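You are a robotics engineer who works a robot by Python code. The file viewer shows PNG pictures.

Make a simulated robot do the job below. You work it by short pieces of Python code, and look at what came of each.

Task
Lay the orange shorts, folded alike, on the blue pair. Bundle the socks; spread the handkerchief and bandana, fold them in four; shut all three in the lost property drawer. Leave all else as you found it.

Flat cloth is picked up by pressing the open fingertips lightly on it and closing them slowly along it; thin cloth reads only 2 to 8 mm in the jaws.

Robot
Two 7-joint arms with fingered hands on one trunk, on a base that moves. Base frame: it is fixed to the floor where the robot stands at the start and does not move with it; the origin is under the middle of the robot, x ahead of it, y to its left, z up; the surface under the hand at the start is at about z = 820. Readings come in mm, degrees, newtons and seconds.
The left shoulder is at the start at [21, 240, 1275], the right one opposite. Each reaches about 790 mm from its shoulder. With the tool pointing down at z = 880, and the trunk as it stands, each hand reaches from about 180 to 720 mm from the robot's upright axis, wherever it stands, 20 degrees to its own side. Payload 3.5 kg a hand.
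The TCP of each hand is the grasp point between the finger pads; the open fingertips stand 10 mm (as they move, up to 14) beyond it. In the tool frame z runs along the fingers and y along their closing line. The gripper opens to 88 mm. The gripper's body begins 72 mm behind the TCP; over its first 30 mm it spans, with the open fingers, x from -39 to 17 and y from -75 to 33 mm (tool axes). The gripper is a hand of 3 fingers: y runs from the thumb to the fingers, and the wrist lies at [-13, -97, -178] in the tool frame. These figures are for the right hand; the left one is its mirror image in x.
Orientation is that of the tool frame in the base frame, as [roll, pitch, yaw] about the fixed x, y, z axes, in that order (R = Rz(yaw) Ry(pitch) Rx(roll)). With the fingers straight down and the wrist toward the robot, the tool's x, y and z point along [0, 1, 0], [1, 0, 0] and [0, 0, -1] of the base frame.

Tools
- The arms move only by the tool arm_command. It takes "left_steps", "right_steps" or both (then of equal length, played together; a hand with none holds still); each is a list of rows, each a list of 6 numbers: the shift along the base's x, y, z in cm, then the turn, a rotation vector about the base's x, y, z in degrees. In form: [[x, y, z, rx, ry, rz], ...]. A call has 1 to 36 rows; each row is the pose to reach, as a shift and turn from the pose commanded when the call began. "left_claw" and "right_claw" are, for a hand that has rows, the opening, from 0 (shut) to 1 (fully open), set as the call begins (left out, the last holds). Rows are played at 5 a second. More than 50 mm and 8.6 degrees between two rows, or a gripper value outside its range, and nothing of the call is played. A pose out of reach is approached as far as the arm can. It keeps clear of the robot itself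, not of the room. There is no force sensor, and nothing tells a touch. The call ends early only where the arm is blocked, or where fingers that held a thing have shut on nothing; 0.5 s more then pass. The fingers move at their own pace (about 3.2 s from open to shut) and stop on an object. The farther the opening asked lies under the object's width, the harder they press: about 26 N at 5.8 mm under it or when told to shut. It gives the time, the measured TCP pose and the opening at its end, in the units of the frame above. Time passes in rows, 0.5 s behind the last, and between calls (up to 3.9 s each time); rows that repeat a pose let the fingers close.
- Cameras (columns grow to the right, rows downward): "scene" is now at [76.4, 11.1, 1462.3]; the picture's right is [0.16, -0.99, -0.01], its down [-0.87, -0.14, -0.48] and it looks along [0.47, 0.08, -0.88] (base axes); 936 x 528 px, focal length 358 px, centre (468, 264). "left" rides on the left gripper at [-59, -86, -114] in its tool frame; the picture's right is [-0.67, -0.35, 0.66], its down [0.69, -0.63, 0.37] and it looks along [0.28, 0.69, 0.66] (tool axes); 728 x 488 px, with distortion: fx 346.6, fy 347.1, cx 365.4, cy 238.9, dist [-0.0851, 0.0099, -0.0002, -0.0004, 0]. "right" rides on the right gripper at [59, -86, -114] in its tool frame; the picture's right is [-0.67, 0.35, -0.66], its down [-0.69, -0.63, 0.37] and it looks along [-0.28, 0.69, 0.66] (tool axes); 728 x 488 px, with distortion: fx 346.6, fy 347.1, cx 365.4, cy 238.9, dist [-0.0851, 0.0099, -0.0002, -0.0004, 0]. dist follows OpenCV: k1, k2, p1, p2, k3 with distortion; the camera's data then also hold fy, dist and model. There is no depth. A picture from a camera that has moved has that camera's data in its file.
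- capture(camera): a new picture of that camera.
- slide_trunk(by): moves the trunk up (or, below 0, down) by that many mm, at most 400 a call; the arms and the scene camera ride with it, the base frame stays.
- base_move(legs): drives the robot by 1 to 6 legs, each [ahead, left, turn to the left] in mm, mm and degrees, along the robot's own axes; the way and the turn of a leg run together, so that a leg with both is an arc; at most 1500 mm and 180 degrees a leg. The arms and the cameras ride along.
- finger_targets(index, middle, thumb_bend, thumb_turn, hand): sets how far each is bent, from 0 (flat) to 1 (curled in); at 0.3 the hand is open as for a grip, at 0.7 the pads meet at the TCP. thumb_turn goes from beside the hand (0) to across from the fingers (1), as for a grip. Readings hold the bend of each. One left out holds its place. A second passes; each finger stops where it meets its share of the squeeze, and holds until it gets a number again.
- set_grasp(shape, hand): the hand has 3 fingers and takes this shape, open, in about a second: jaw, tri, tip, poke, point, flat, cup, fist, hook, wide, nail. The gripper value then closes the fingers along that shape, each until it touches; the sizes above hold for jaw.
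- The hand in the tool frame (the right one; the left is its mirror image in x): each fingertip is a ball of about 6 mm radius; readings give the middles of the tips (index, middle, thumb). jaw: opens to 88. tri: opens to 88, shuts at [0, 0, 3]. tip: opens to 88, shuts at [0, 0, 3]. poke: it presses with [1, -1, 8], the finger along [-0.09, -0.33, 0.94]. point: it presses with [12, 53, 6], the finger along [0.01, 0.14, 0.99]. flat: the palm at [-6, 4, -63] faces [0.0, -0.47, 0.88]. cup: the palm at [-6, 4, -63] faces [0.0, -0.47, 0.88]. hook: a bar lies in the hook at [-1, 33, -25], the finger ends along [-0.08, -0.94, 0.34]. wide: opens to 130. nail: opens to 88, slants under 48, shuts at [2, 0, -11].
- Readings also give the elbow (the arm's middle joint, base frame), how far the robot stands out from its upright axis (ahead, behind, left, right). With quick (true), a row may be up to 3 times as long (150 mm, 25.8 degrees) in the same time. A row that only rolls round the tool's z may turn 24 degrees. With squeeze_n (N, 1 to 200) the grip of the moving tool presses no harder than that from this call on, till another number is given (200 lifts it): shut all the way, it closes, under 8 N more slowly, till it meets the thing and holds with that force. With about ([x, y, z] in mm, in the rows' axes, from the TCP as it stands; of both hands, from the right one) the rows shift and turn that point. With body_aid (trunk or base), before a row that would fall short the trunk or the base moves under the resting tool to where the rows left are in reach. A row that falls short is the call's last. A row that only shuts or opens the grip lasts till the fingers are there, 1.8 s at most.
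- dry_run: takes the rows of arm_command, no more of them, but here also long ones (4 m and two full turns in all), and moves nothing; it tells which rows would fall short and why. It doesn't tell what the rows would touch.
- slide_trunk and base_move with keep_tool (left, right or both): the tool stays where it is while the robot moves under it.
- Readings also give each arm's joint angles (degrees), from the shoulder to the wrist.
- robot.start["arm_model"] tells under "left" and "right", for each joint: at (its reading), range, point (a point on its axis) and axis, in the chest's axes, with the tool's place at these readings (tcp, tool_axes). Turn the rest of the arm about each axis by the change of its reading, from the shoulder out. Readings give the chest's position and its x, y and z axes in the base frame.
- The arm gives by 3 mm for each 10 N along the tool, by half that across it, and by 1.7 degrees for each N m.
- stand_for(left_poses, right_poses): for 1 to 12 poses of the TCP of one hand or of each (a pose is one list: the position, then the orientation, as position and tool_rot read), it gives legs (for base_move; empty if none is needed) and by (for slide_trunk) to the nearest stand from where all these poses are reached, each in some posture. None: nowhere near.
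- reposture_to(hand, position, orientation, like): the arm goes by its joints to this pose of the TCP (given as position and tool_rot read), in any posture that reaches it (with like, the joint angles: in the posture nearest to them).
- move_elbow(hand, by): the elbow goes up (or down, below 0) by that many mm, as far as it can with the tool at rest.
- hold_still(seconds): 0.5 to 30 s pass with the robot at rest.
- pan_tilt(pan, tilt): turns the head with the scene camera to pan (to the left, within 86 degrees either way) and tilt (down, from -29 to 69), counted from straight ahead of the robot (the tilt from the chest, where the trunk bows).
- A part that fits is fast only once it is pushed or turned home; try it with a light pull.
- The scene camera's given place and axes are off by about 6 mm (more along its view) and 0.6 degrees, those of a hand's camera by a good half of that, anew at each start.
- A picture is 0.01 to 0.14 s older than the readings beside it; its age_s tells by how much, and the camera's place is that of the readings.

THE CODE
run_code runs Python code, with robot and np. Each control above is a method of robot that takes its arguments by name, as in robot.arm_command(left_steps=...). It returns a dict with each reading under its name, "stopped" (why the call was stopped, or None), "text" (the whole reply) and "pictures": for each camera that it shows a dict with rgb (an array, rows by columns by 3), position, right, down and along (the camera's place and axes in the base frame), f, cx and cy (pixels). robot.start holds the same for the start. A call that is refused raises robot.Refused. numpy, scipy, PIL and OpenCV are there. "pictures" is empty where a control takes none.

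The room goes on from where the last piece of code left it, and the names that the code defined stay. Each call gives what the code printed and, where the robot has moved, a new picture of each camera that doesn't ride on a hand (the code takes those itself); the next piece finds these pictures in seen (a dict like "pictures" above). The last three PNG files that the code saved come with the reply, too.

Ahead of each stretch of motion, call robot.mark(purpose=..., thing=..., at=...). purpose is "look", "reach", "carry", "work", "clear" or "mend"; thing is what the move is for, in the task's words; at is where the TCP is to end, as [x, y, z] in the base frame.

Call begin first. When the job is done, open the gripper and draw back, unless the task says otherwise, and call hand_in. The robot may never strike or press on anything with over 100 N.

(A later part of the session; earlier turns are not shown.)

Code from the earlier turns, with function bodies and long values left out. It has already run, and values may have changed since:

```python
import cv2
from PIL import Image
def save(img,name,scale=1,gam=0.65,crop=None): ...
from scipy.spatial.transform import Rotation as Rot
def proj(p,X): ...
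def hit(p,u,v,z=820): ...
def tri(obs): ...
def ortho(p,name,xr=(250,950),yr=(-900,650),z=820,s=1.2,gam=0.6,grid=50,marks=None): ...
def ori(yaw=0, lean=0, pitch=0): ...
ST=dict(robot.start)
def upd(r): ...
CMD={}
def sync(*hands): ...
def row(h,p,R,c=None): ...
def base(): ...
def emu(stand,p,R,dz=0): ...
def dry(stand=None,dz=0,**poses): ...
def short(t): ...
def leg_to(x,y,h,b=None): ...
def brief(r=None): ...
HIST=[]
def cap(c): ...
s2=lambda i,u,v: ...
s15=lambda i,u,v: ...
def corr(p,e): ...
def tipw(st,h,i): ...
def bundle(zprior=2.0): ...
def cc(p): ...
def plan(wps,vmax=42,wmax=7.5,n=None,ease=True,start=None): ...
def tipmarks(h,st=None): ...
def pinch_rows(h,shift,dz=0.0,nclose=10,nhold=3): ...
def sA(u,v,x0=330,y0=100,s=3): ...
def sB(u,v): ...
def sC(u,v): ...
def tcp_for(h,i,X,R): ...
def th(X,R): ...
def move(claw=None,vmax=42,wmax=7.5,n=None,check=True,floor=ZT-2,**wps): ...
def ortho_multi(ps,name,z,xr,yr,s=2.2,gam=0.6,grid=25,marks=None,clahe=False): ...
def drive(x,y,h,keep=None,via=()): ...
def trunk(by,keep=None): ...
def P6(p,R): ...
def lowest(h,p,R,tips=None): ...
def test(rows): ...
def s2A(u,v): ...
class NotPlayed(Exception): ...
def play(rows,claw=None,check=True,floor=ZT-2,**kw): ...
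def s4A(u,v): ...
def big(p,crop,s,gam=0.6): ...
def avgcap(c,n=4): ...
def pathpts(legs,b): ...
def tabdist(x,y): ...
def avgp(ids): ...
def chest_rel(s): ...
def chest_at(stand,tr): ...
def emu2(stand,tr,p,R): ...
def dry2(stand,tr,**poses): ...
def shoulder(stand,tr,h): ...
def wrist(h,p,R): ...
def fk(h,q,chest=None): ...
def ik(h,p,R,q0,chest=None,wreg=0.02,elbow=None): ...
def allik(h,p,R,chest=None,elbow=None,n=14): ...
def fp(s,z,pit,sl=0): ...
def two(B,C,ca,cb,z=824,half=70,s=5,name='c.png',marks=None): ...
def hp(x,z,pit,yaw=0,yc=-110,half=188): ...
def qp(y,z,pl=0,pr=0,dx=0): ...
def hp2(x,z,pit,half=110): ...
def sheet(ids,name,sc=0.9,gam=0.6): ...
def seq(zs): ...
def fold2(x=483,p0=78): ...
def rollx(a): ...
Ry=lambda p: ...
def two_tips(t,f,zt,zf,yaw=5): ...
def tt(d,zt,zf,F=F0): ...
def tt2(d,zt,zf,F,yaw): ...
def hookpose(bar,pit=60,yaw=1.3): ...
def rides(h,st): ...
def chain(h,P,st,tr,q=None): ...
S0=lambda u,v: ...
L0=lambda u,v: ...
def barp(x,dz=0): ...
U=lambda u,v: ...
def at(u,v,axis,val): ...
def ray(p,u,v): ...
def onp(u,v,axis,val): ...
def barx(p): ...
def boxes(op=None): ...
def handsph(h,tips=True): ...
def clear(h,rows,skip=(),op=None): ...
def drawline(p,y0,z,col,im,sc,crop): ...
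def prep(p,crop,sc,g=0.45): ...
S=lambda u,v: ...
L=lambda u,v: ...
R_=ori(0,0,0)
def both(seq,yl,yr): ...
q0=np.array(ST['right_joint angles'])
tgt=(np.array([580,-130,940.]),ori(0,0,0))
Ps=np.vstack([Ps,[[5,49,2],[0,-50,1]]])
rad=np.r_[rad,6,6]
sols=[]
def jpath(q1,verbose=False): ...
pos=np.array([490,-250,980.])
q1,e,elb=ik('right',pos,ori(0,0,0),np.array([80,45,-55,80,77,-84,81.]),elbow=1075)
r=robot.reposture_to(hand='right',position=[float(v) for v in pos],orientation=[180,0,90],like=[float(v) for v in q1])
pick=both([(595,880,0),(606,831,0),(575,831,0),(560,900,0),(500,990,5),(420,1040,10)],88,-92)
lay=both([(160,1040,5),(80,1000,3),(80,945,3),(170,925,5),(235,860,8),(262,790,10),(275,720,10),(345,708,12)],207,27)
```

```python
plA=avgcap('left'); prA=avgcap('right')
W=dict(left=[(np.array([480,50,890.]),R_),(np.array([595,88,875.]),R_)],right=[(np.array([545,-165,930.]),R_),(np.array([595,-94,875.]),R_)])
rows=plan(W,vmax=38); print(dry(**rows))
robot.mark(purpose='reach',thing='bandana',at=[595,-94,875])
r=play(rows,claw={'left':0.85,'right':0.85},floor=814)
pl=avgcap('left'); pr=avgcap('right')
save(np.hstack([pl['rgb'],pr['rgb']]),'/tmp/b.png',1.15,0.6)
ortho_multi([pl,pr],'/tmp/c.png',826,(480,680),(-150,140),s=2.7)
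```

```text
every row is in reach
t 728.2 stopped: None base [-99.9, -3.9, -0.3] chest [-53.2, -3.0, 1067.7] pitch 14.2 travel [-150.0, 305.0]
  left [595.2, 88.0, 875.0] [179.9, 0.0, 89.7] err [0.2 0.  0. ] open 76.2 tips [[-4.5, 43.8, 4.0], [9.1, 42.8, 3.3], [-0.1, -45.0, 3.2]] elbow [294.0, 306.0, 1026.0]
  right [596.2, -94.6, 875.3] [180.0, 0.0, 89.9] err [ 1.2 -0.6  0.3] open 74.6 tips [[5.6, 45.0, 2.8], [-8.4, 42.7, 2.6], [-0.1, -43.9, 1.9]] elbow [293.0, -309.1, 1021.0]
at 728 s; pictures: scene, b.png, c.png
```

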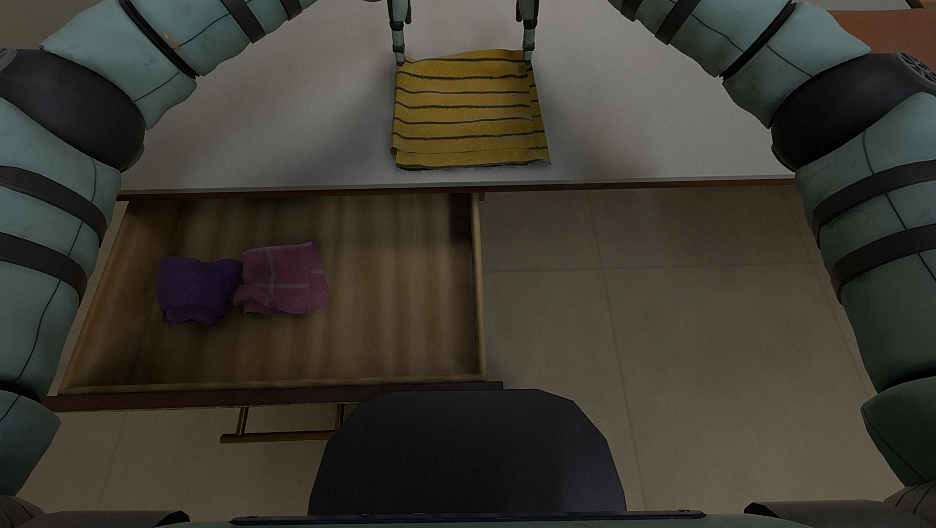

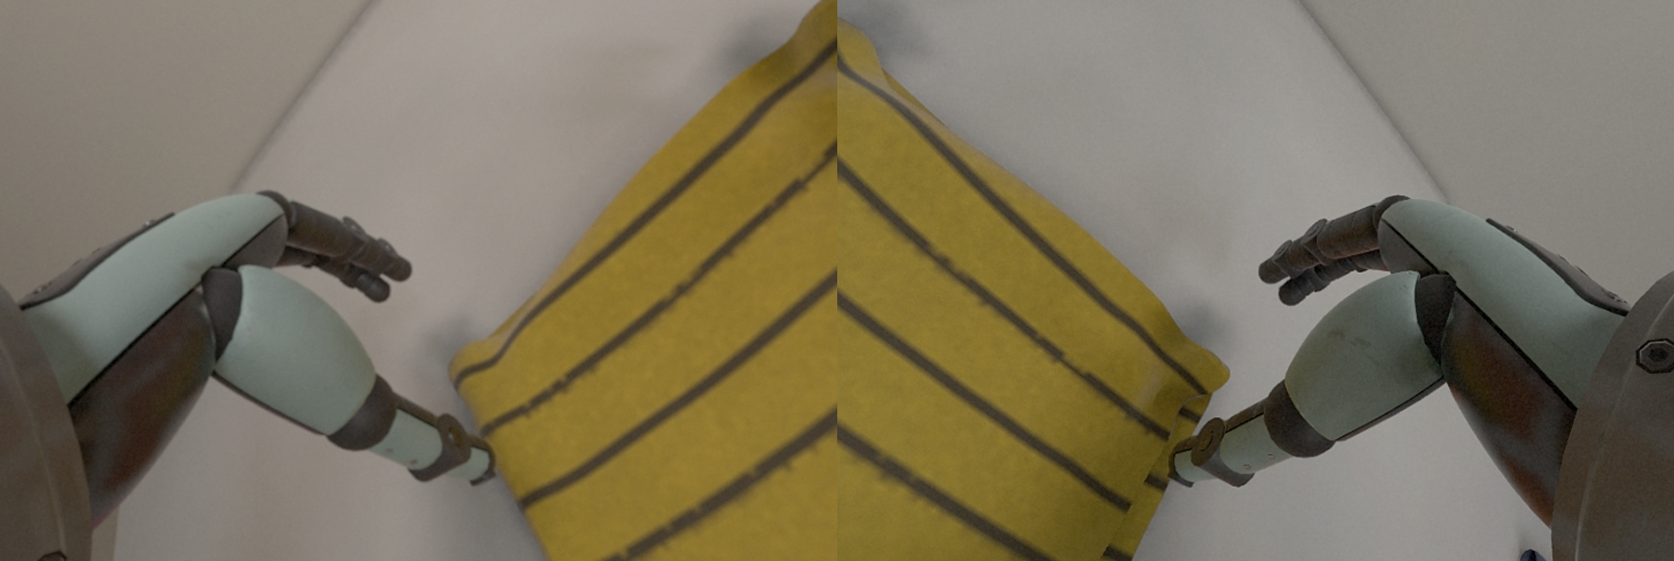

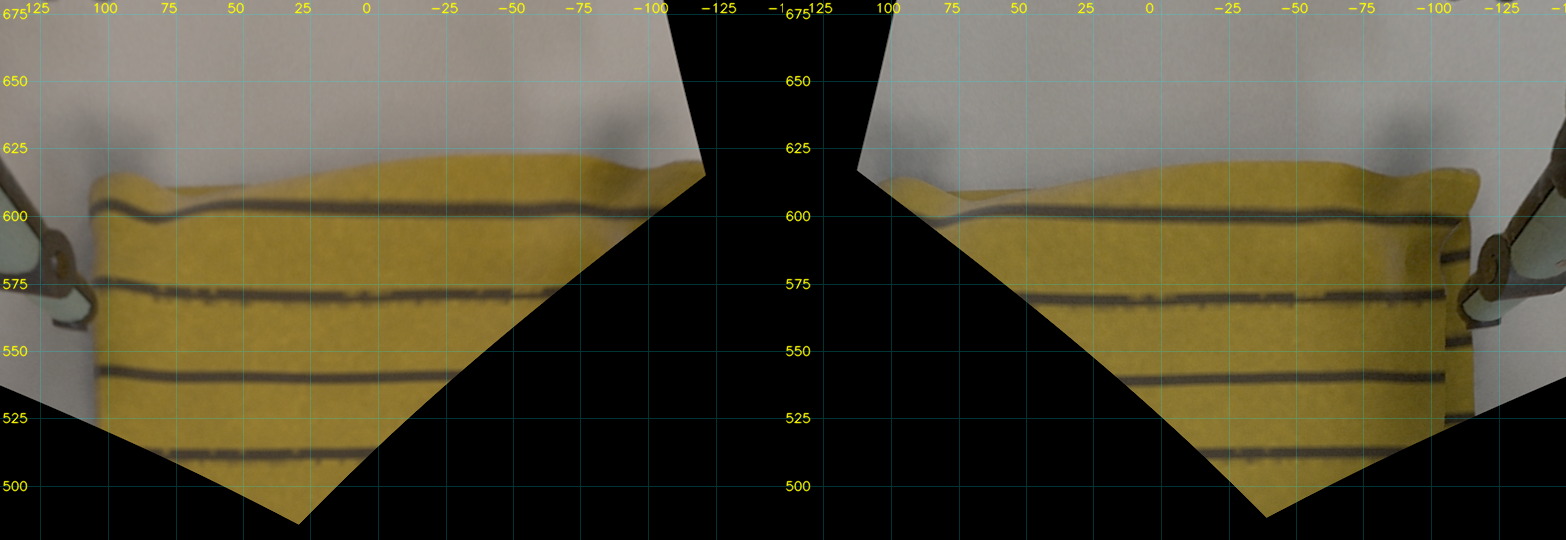

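```python
save(np.hstack([plA['rgb'],prA['rgb']]),'/tmp/b.png',1.15,0.6)
ps=avgcap('scene',6)
ortho_multi([prA,plA,ps],'/tmp/c.png',824,(380,650),(-160,-20),s=3.5)
print(len(HIST)); print([(p['id'],p['cam'],p['st']['time_s']) for p in HIST[::12]])
```

```text
641
[(0, 'scene', 0.0), (12, 'left', 18.9), (24, 'scene', 37.3), (36, 'scene', 49.2), (48, 'scene', 62.1), (60, 'left', 73.7), (72, 'scene', 101.7), (84, 'scene', 112.6), (96, 'scene', 125.5), (108, 'left', 150.3), (120, 'right', 156.0), (132, 'left', 173.9), (144, 'right', 187.1), (156, 'right', 209.5), (168, 'right', 229.3), (180, 'right', 249.0), (192, 'right', 259.0), (204, 'right', 266.0), (216, 'scene', 283.5), (228, 'scene', 300.1), (240, 'scene', 311.7), (252, 'scene', 322.5), (264, 'scene', 335.4), (276, 'scene', 354.0), (288, 'right', 370.8), (300, 'scene', 386.8), (312, 'left', 392.0), (324, 'scene', 399.0), (336, 'right', 401.9), (348, 'left', 408.1), (360, 'scene', 413.9), (372, 'scene', 423.2), (384, 'scene', 425.7), (396, 'left', 428.5), (408, 'scene', 436.1), (420, 'left', 440.6), (432, 'left', 447.5), (444, 'left', 454.4), (456, 'left', 459.3), (468, 'left', 465.7), (480, 'scene', 468.7), (492, 'right', 484.8), (504, 'scene', 502.7), (516, 'scene', 536.7), (528, 'scene', 557.3), (540, 'scene', 586.0), (552, 'left', 608.8), (564, 'scene', 624.5), (576, 'scene', 643.9), (588, 'scene', 665.5), (600, 'left', 686.5), (612, 'scene', 694.1), (624, 'right', 716.5), (636, 'scene', 728.2)]
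at 728 s; pictures: b.png, c.png
```

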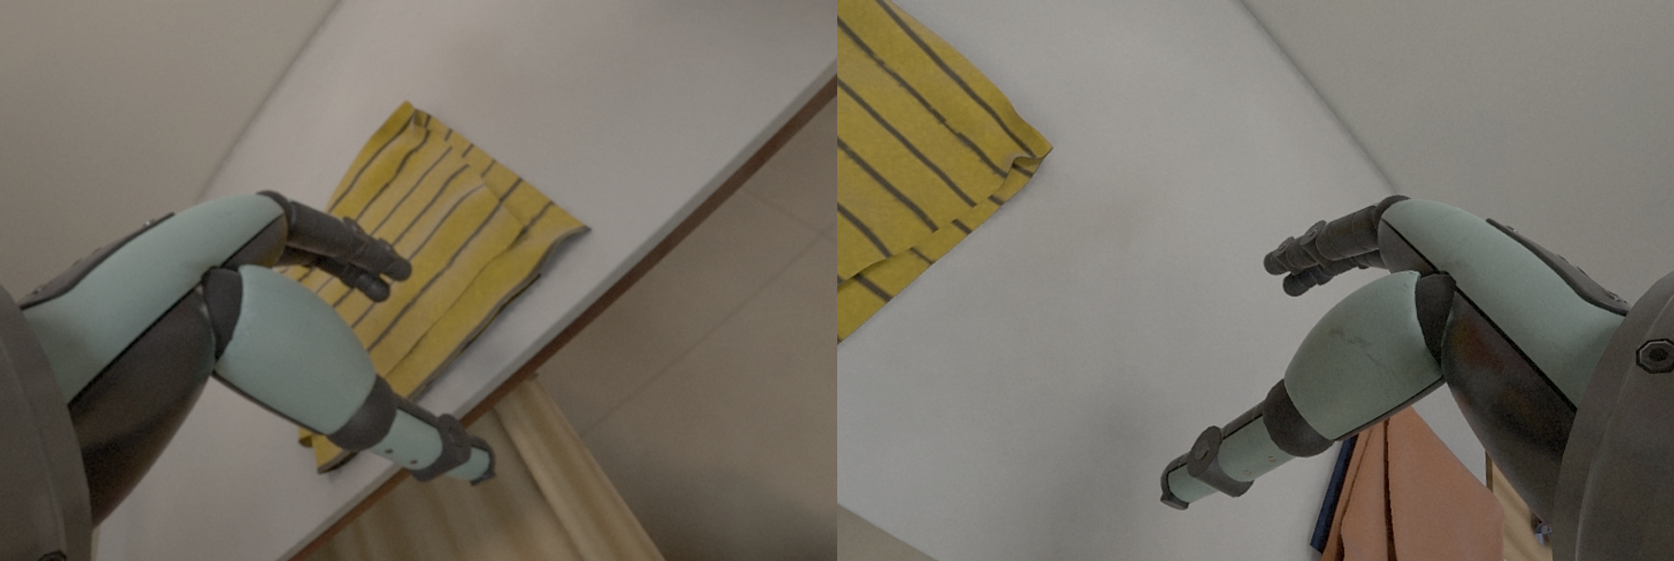

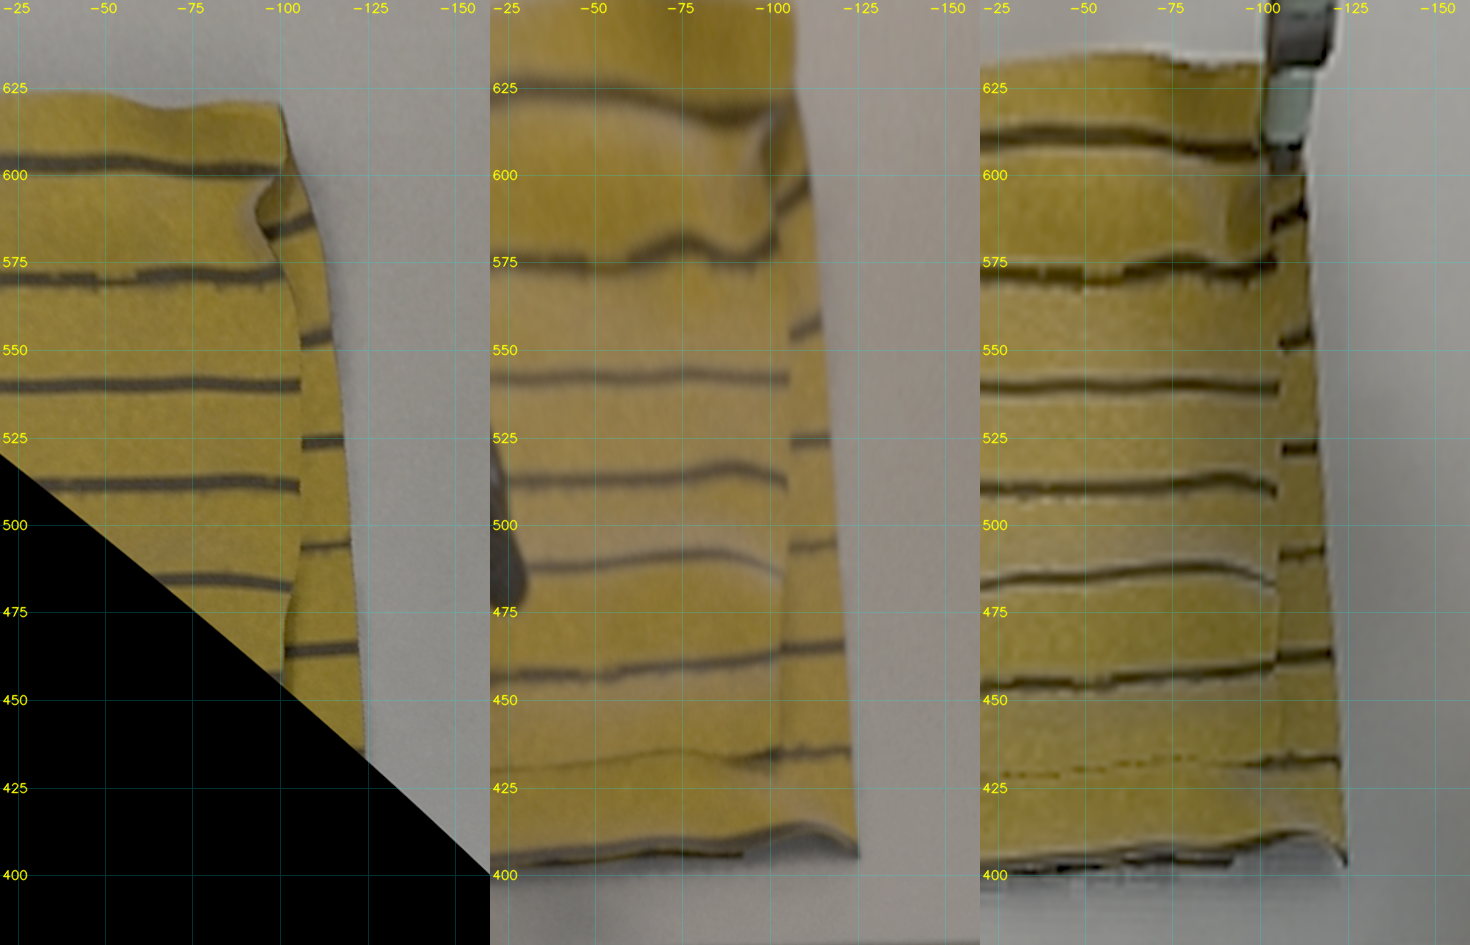

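```python
ids=[p['id'] for p in HIST if p['cam']=='scene' and 225<p['st']['time_s']<390]
# one per distinct time
seen_t={}; 
for i in ids: seen_t[HIST[i]['st']['time_s']]=i
ids=list(seen_t.values()); print([(i,HIST[i]['st']['time_s']) for i in ids])
sheet(ids[:24],'/tmp/a.png')
```

```text
[(166, 229.3), (169, 238.2), (172, 241.2), (181, 249.0), (197, 259.0), (203, 263.2), (205, 266.0), (208, 270.0), (211, 277.1), (217, 283.5), (220, 290.6), (225, 296.1), (228, 300.1), (231, 303.7), (234, 306.5), (241, 311.7), (244, 315.0), (249, 318.6), (254, 322.5), (261, 331.7), (264, 335.4), (267, 340.2), (270, 346.1), (273, 348.5), (276, 354.0), (279, 360.5), (286, 364.2), (289, 370.8), (294, 379.6), (297, 381.6), (300, 386.8)]
at 728 s; pictures: none, as the robot has not moved
```

```python
ids2=[169,172,181,197,203,205,208,211,217,220,225,228,231,234,241,244,249,254]
ims=[]
for i in ids2:
    ortho(cc(HIST[i]),'/tmp/t.bmp',xr=(370,700),yr=(-200,380),z=824,s=0.85,gam=0.6,grid=100,marks=None)
    a=np.array(Image.open('/tmp/t.bmp')); cv2.putText(a,str(i),(10,a.shape[0]-10),0,0.7,(255,255,255),2); ims.append(a)
G=np.vstack([np.hstack(ims[k*3:k*3+3]) for k in range(6)]); Image.fromarray(G).save('/tmp/a.png')
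```

```text
at 728 s; pictures: a.png
```

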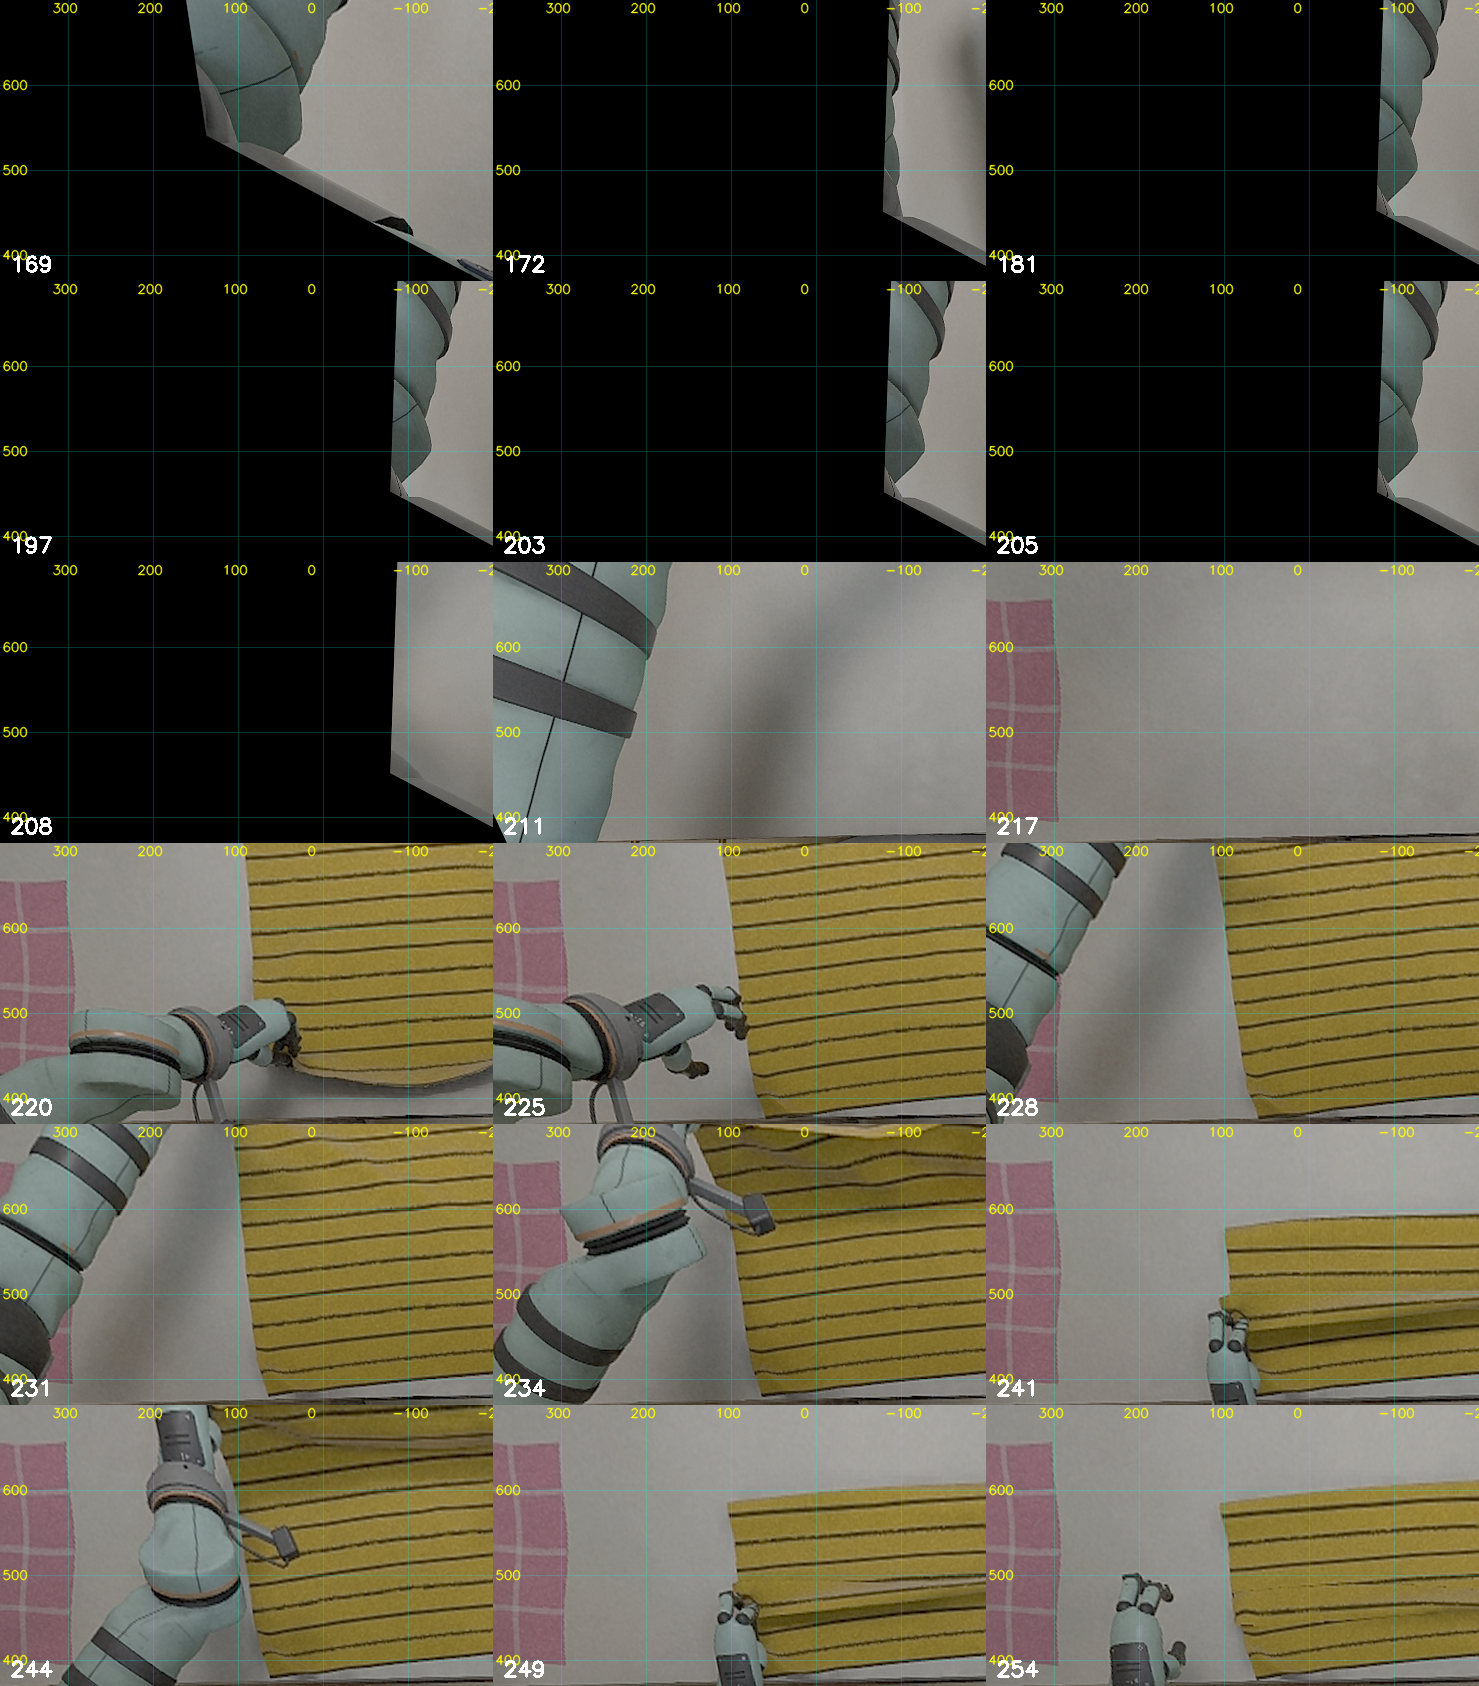

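```python
ids2=[254,261,264,267,270,273,276,279,286,289,294,297,300]+[p['id'] for p in HIST if p['cam']=='scene' and 395<p['st']['time_s']<425][::8][:2]
ims=[]
for i in ids2:
    ortho(cc(HIST[i]),'/tmp/t.bmp',xr=(370,700),yr=(-380,300),z=824,s=0.8,gam=0.6,grid=100,marks=None)
    a=np.array(Image.open('/tmp/t.bmp')); cv2.putText(a,str(i),(10,a.shape[0]-10),0,0.7,(255,255,255),2); ims.append(a)
G=np.vstack([np.hstack(ims[k*3:k*3+3]) for k in range(5)]); Image.fromarray(G).save('/tmp/a.png')
```

```text
at 728 s; pictures: a.png
```

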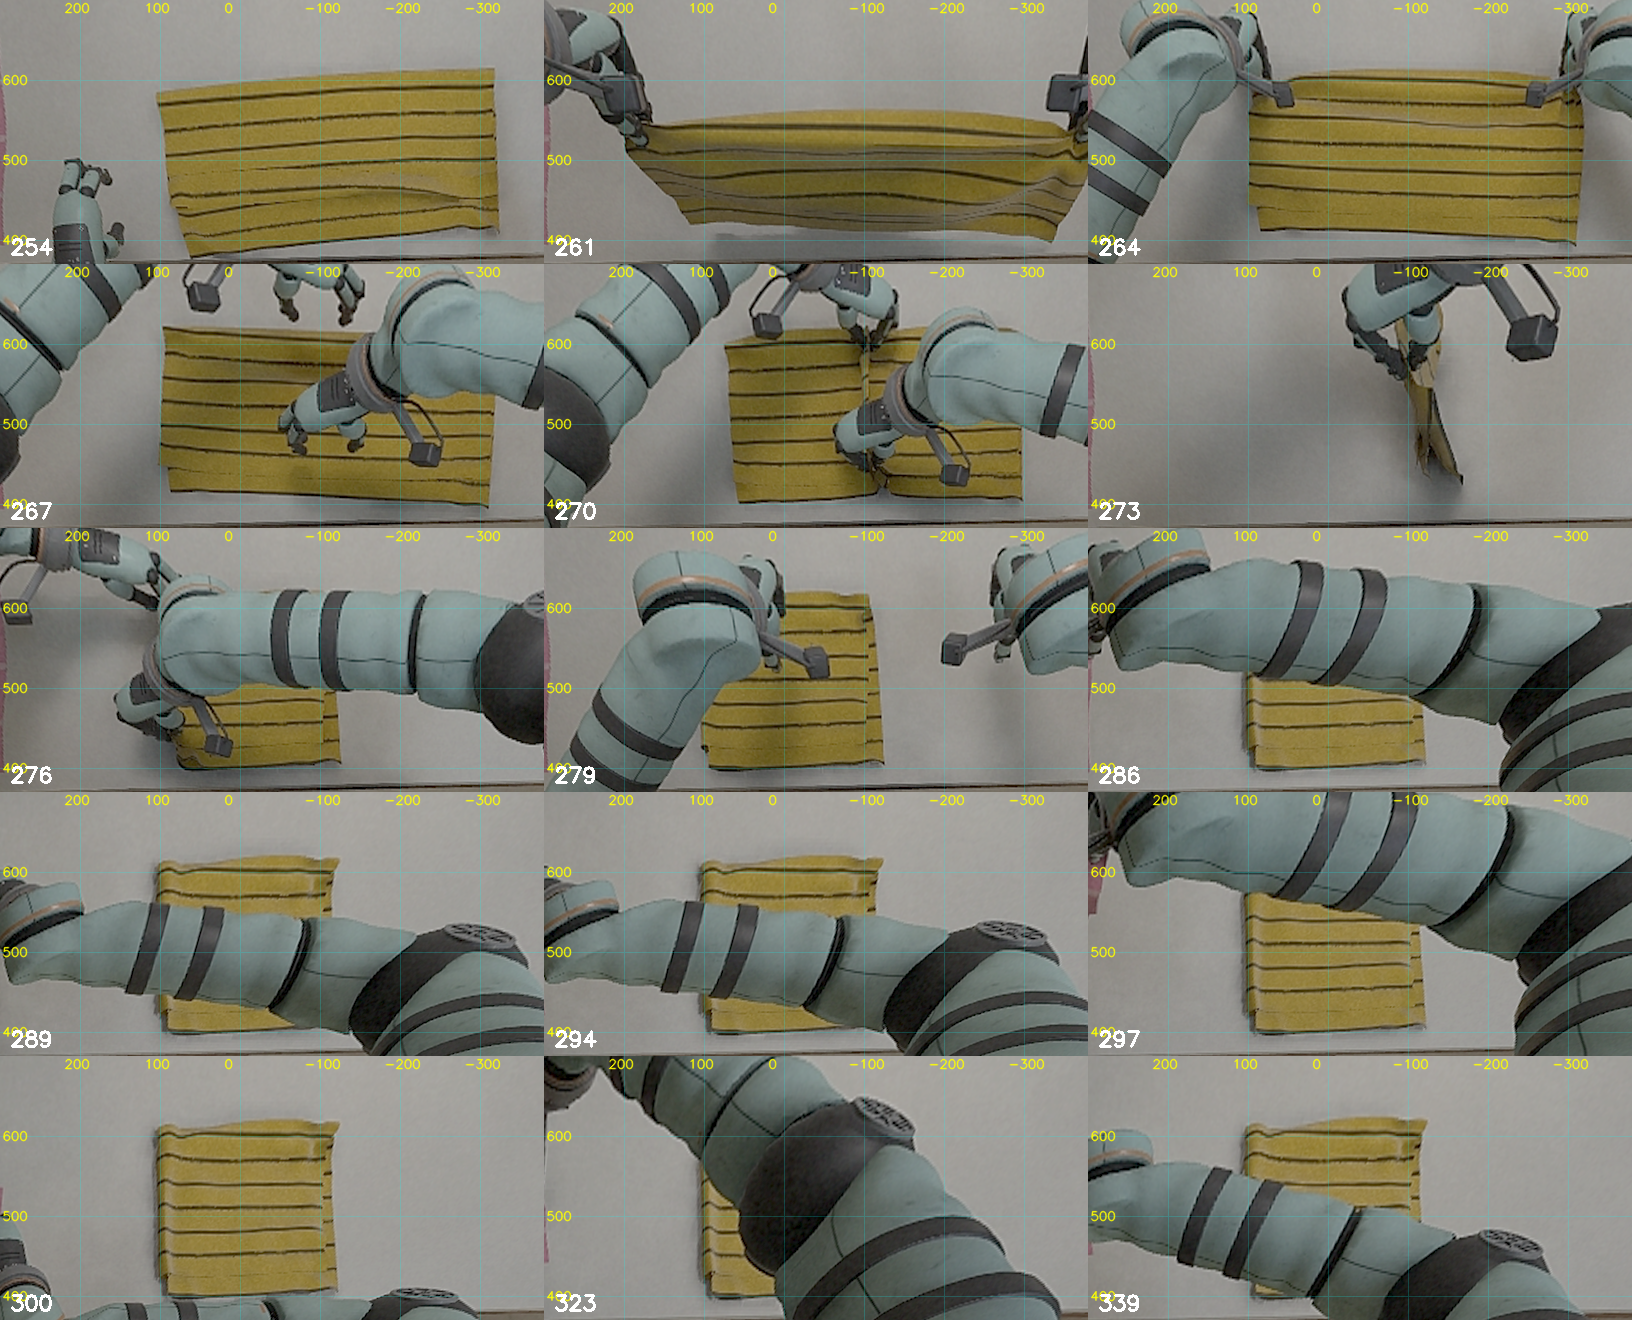

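```python
def tipsw(st,h):
    R=Rot.from_euler('xyz',st[h+'_tool_rot'],degrees=True); return R.apply(np.array(st[h+'_fingertips']))+np.array(st[h+'_position'])
last=None
for p in HIST:
    st=p['st']; t=st['time_s']
    if t==last: continue
    last=t
    if 318<t<336 or 585<t<660:
        for h in ('left','right'):
            if st[h+'_position'][2]<850 and st[h+'_position'][2]>800:
                print(p['id'],t,h,st[h+'_position'],st[h+'_tool_rot'],st[h+'_opening'],np.round(tipsw(st,h),1).tolist(),st[h+'_fingertips'][2])
```

```text
257 328.2 left [559.5, 77.9, 831.3] [179.9, -0.2, 97.9] 0.0 [[564.5, 73.7, 827.5], [558.1, 87.1, 826.4], [550.7, 76.0, 828.4]] [-0.7, -9.0, 2.9]
257 328.2 right [587.9, -297.1, 832.2] [179.9, -0.2, 92.0] 0.0 [[587.7, -292.5, 828.6], [589.8, -304.5, 829.0], [577.4, -298.1, 830.2]] [-0.6, -10.5, 2.0]
262 335.4 left [592.4, 78.0, 836.7] [-179.6, -0.3, 89.9] 0.0 [[596.8, 73.1, 832.8], [591.0, 87.1, 834.1], [583.4, 77.3, 833.9]] [-0.7, -9.0, 2.9]
262 335.4 right [593.1, -296.6, 836.2] [-179.9, 0.2, 90.2] 0.0 [[593.1, -292.0, 832.6], [590.4, -306.8, 834.2], [586.8, -297.1, 834.5]] [-0.5, -6.3, 1.7]
538 586.0 left [452.4, 401.1, 833.7] [-177.5, -0.1, 82.1] 79.5 [[499.8, 390.1, 829.7], [501.9, 402.5, 828.1], [402.6, 407.0, 835.0]] [-1.0, -50.1, 0.9]
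549 602.8 left [512.0, 414.6, 831.4] [-179.7, -0.3, 87.8] 36.5 [[535.6, 409.4, 827.0], [537.1, 422.3, 827.5], [486.5, 415.7, 830.0]] [0.1, -25.5, 1.5]
551 608.8 left [493.8, 414.2, 832.8] [178.3, 0.1, 88.3] 0.0 [[496.2, 408.9, 828.8], [497.9, 423.7, 829.2], [485.2, 415.8, 829.4]] [1.4, -8.7, 3.1]
560 624.5 left [527.5, 416.6, 833.0] [178.1, -0.3, 88.0] 48.2 [[558.2, 410.7, 831.0], [558.1, 423.9, 831.1], [496.4, 417.3, 830.9]] [-0.4, -31.2, 1.1]
565 630.9 left [513.3, 442.4, 832.4] [178.3, 0.0, 106.1] 54.3 [[546.6, 446.3, 830.1], [542.4, 460.5, 830.7], [482.2, 433.2, 828.5]] [-0.2, -32.5, 2.9]
570 639.0 left [488.9, 435.4, 832.0] [-179.9, 0.1, 106.0] 0.0 [[491.5, 430.0, 828.5], [489.9, 445.7, 827.7], [478.1, 433.6, 828.9]] [1.3, -10.9, 3.1]
at 728 s; pictures: none, as the robot has not moved
```

```python
def pose_from_thumb(h,txy,z,yaw,pit):
    R=ori(yaw,0,pit); t=np.array(ST[h+'_fingertips'][2]); o=R.apply(t)
    return np.array([txy[0]-o[0],txy[1]-o[1],z]),R
PL=pose_from_thumb('left',(561,89),830.6,-5,0.5); PR=pose_from_thumb('right',(562,-77),829.7,10,1.0)
print(PL[0],PR[0])
W=dict(left=[(PL[0]+[0,0,18],PL[1]),PL],right=[(PR[0]+[0,0,18],PR[1]),PR])
rows=plan(W,vmax=12,wmax=4); print(dry(**rows),len(rows['left']))
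robot.mark(purpose='reach',thing='bandana',at=[float(v) for v in PR[0]])
r=play(rows,floor=814)
for h in ('left','right'): print(h,np.round(tipsw(ST,h),1).tolist())
pl=avgcap('left'); pr=avgcap('right')
save(np.hstack([pl['rgb'],pr['rgb']]),'/tmp/b.png',1.15,0.6)
```

```text
[605.8079514  85.1801942 830.6      ] [605.17645513 -69.28528337 829.7       ]
every row is in reach 7
t 730.1 stopped: None base [-99.9, -3.9, -0.3] chest [-53.8, -2.8, 1067.9] pitch 14.2 travel [-150.0, 305.0]
  left [605.2, 85.3, 831.4] [179.5, 0.0, 85.2] err [-0.6  0.1  0.8] open 76.2 tips [[-4.5, 43.8, 4.0], [9.1, 42.8, 3.3], [-0.1, -45.0, 3.2]] elbow [291.0, 299.0, 1003.0]
  right [605.8, -69.6, 831.5] [178.8, 0.5, 99.9] err [ 0.6 -0.3  1.8] open 74.6 tips [[5.6, 45.0, 2.8], [-8.4, 42.7, 2.6], [-0.1, -43.9, 1.9]] elbow [292.0, -291.0, 998.0]
left [[648.5, 77.1, 827.8], [648.6, 90.8, 828.5], [560.4, 89.0, 827.8]]
right [[649.2, -56.4, 829.6], [649.4, -70.5, 829.9], [562.6, -77.3, 828.7]]
at 730 s; pictures: scene, b.png
```

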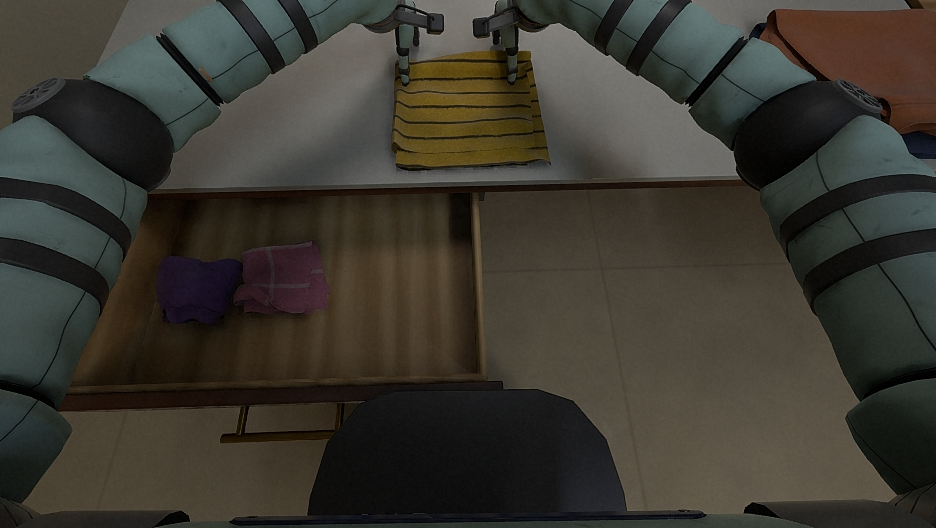

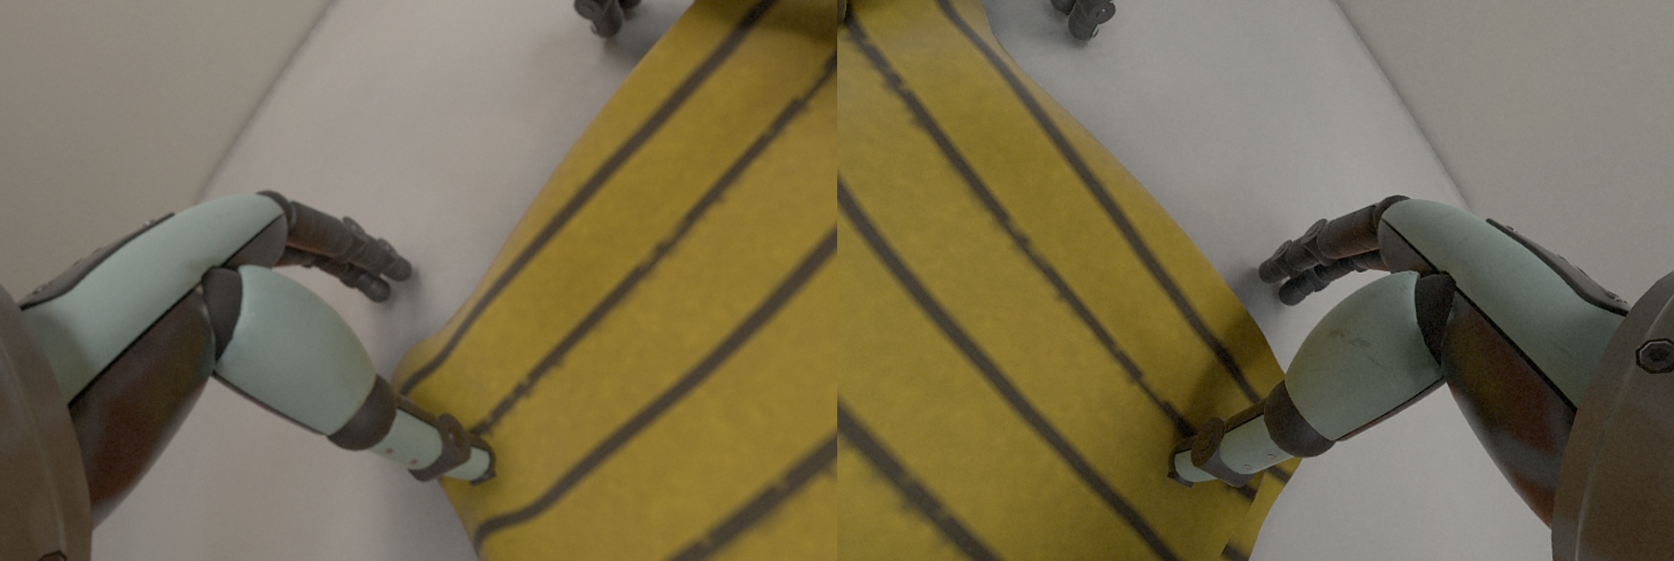

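```python
def prow(h,shift,R,dz=0,nclose=13,nhold=4):
    p,_=CMD[h]; y=R.apply([0,1,0]); y[2]=0; y/=np.linalg.norm(y)
    return [(p+y*shift*min(1,(i+1)/nclose)+[0,0,dz],R) for i in range(nclose+nhold)]
rows=dict(left=prow('left',-36,ori(-5,0,0.2)),right=prow('right',-35,ori(10,0,-0.5),dz=0.3))
robot.mark(purpose='reach',thing='bandana',at=[float(v) for v in rows['right'][-1][0]])
r=play(rows,claw={'left':0,'right':0},floor=814)
for h in ('left','right'): print(h,np.round(tipsw(ST,h),1).tolist())
pl=avgcap('left'); pr=avgcap('right')
save(np.hstack([pl['rgb'],pr['rgb']]),'/tmp/b.png',1.15,0.6)
```

```text
t 733.8 stopped: None base [-99.9, -3.9, -0.3] chest [-54.8, -2.9, 1067.8] pitch 14.1 travel [-150.0, 305.0]
  left [568.9, 87.1, 832.7] [179.7, 0.0, 84.9] err [-1.  -1.2  2.1] open 0.0 tips [[-5.4, 1.2, 3.1], [8.6, 1.1, 4.5], [-1.6, -11.6, 2.7]] elbow [282.0, 326.0, 998.0]
  right [571.4, -75.0, 832.3] [-179.8, 0.2, 99.9] err [0.7 0.4 2.3] open 0.0 tips [[5.5, 2.4, 2.8], [-10.6, -0.3, 4.1], [0.0, -7.6, 2.9]] elbow [284.0, -317.0, 992.0]
left [[569.6, 81.6, 829.6], [570.8, 95.6, 828.2], [557.2, 86.5, 829.9]]
right [[572.8, -69.2, 829.5], [572.9, -85.5, 828.2], [563.9, -76.3, 829.4]]
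at 735 s; pictures: scene, b.png
```

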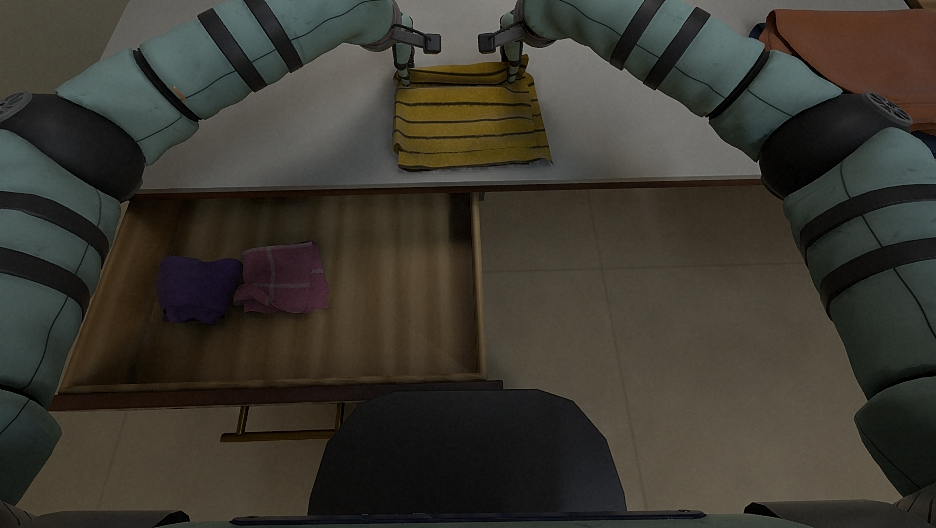

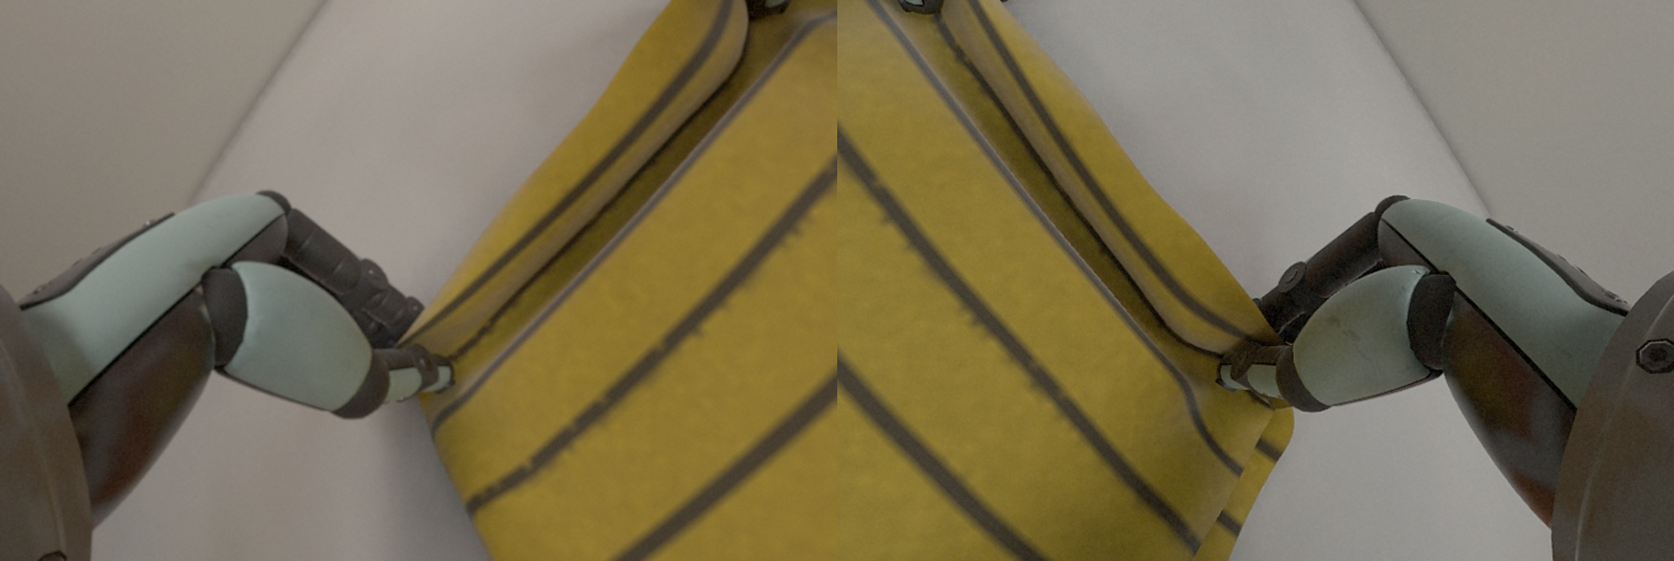

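```python
pL,RL=CMD['left']; pR,RR=CMD['right']
W=dict(left=[(pL+[-3,0,25],RL),(pL+[-28,0,100],RL)],right=[(pR+[-3,0,25],RR),(pR+[-28,0,100],RR)])
rows=plan(W,vmax=18); print(dry(**rows),len(rows['left']))
robot.mark(purpose='carry',thing='bandana into the lost property drawer',at=[345,30,708])
r=play(rows,floor=814)
pl=avgcap('left'); pr=avgcap('right'); ps=avgcap('scene')
save(np.hstack([pl['rgb'],pr['rgb']]),'/tmp/b.png',1.15,0.6)
save(ps['rgb'],'/tmp/c.png',4,0.6,crop=(340,0,600,200))
```

```text
every row is in reach 8
t 736.7 stopped: None base [-99.9, -3.9, -0.3] chest [-52.9, -2.9, 1066.5] pitch 14.3 travel [-150.0, 305.0]
  left [542.3, 87.7, 930.9] [179.6, 0.0, 84.9] err [ 0.4 -0.6  0.3] open 0.0 tips [[-5.0, 1.4, 2.3], [8.6, 1.1, 4.5], [0.1, -9.8, 3.1]] elbow [285.0, 342.0, 1048.0]
  right [544.0, -75.3, 930.2] [-179.8, 0.2, 99.9] err [1.3 0.1 0.2] open 0.0 tips [[5.5, 2.4, 2.8], [-10.6, -0.3, 4.1], [-0.6, -8.6, 3.3]] elbow [289.0, -335.0, 1045.0]
at 737 s; pictures: scene, b.png, c.png
```

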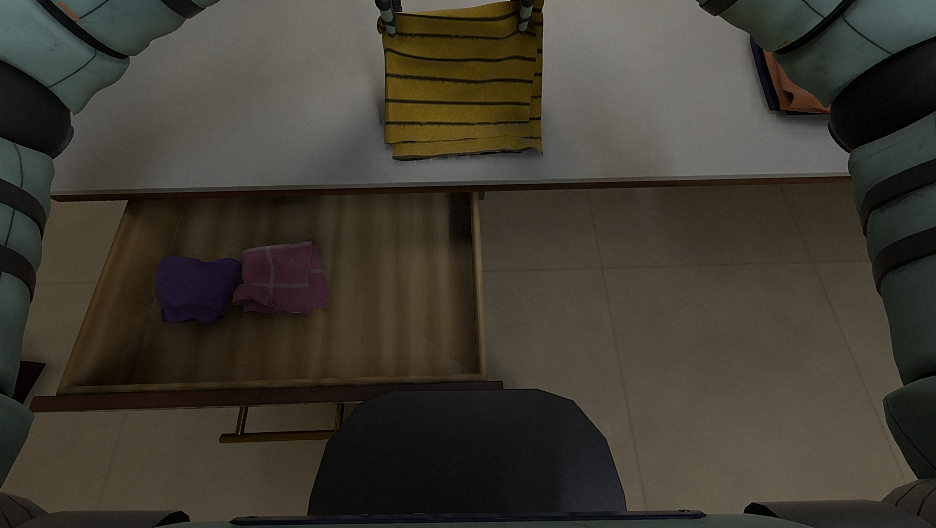

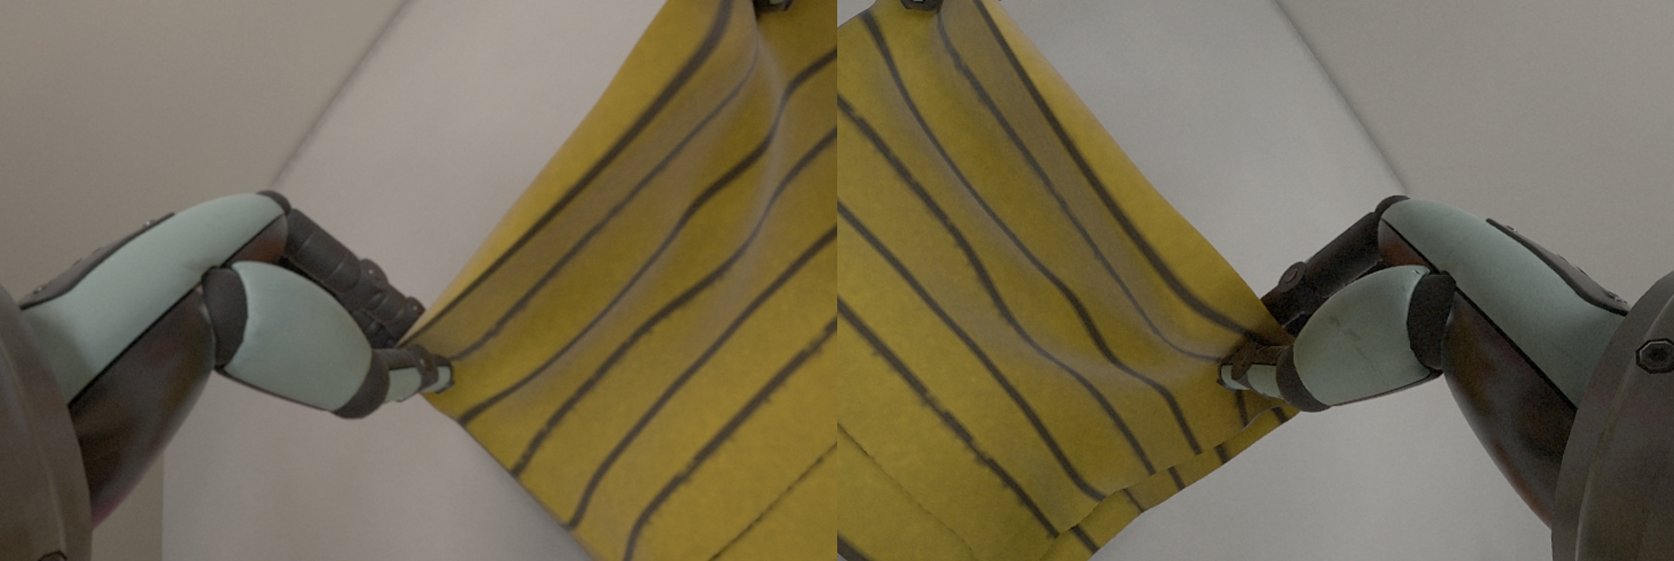

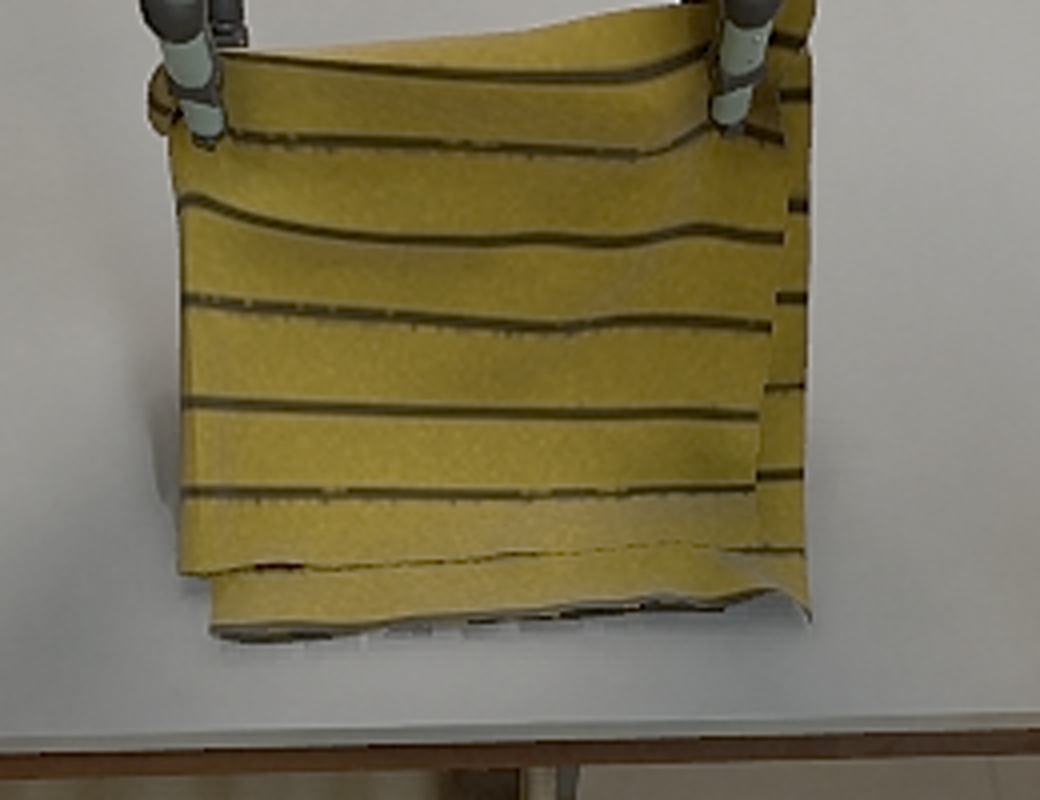

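```python
pL,RL=CMD['left']; pR,RR=CMD['right']
W=dict(left=[(pL+[-35,0,50],RL),(pL+[-75,0,90],RL)],right=[(pR+[-35,0,50],RR),(pR+[-75,0,90],RR)])
rows=plan(W,vmax=18); print(dry(**rows),len(rows['left']))
r=play(rows,floor=814)
pl=avgcap('left'); pr=avgcap('right'); ps=avgcap('scene')
save(np.hstack([pl['rgb'],pr['rgb']]),'/tmp/b.png',1.15,0.6)
save(ps['rgb'],'/tmp/c.png',4,0.6,crop=(330,0,620,200))
```

```text
every row is in reach 8
t 738.7 stopped: None base [-99.9, -3.9, -0.3] chest [-53.3, -2.9, 1066.5] pitch 14.3 travel [-150.0, 305.0]
  left [467.0, 87.8, 1020.7] [179.6, 0.0, 84.9] err [ 0.1 -0.5  0.1] open 0.0 tips [[-5.0, 1.4, 2.3], [8.6, 1.1, 4.5], [0.1, -9.8, 3.1]] elbow [273.0, 367.0, 1114.0]
  right [468.9, -75.2, 1020.8] [-179.8, 0.2, 99.9] err [1.2 0.2 0.8] open 0.0 tips [[5.5, 2.4, 2.8], [-10.6, -0.3, 4.1], [-0.6, -8.6, 3.3]] elbow [279.0, -360.0, 1110.0]
at 740 s; pictures: scene, b.png, c.png
```

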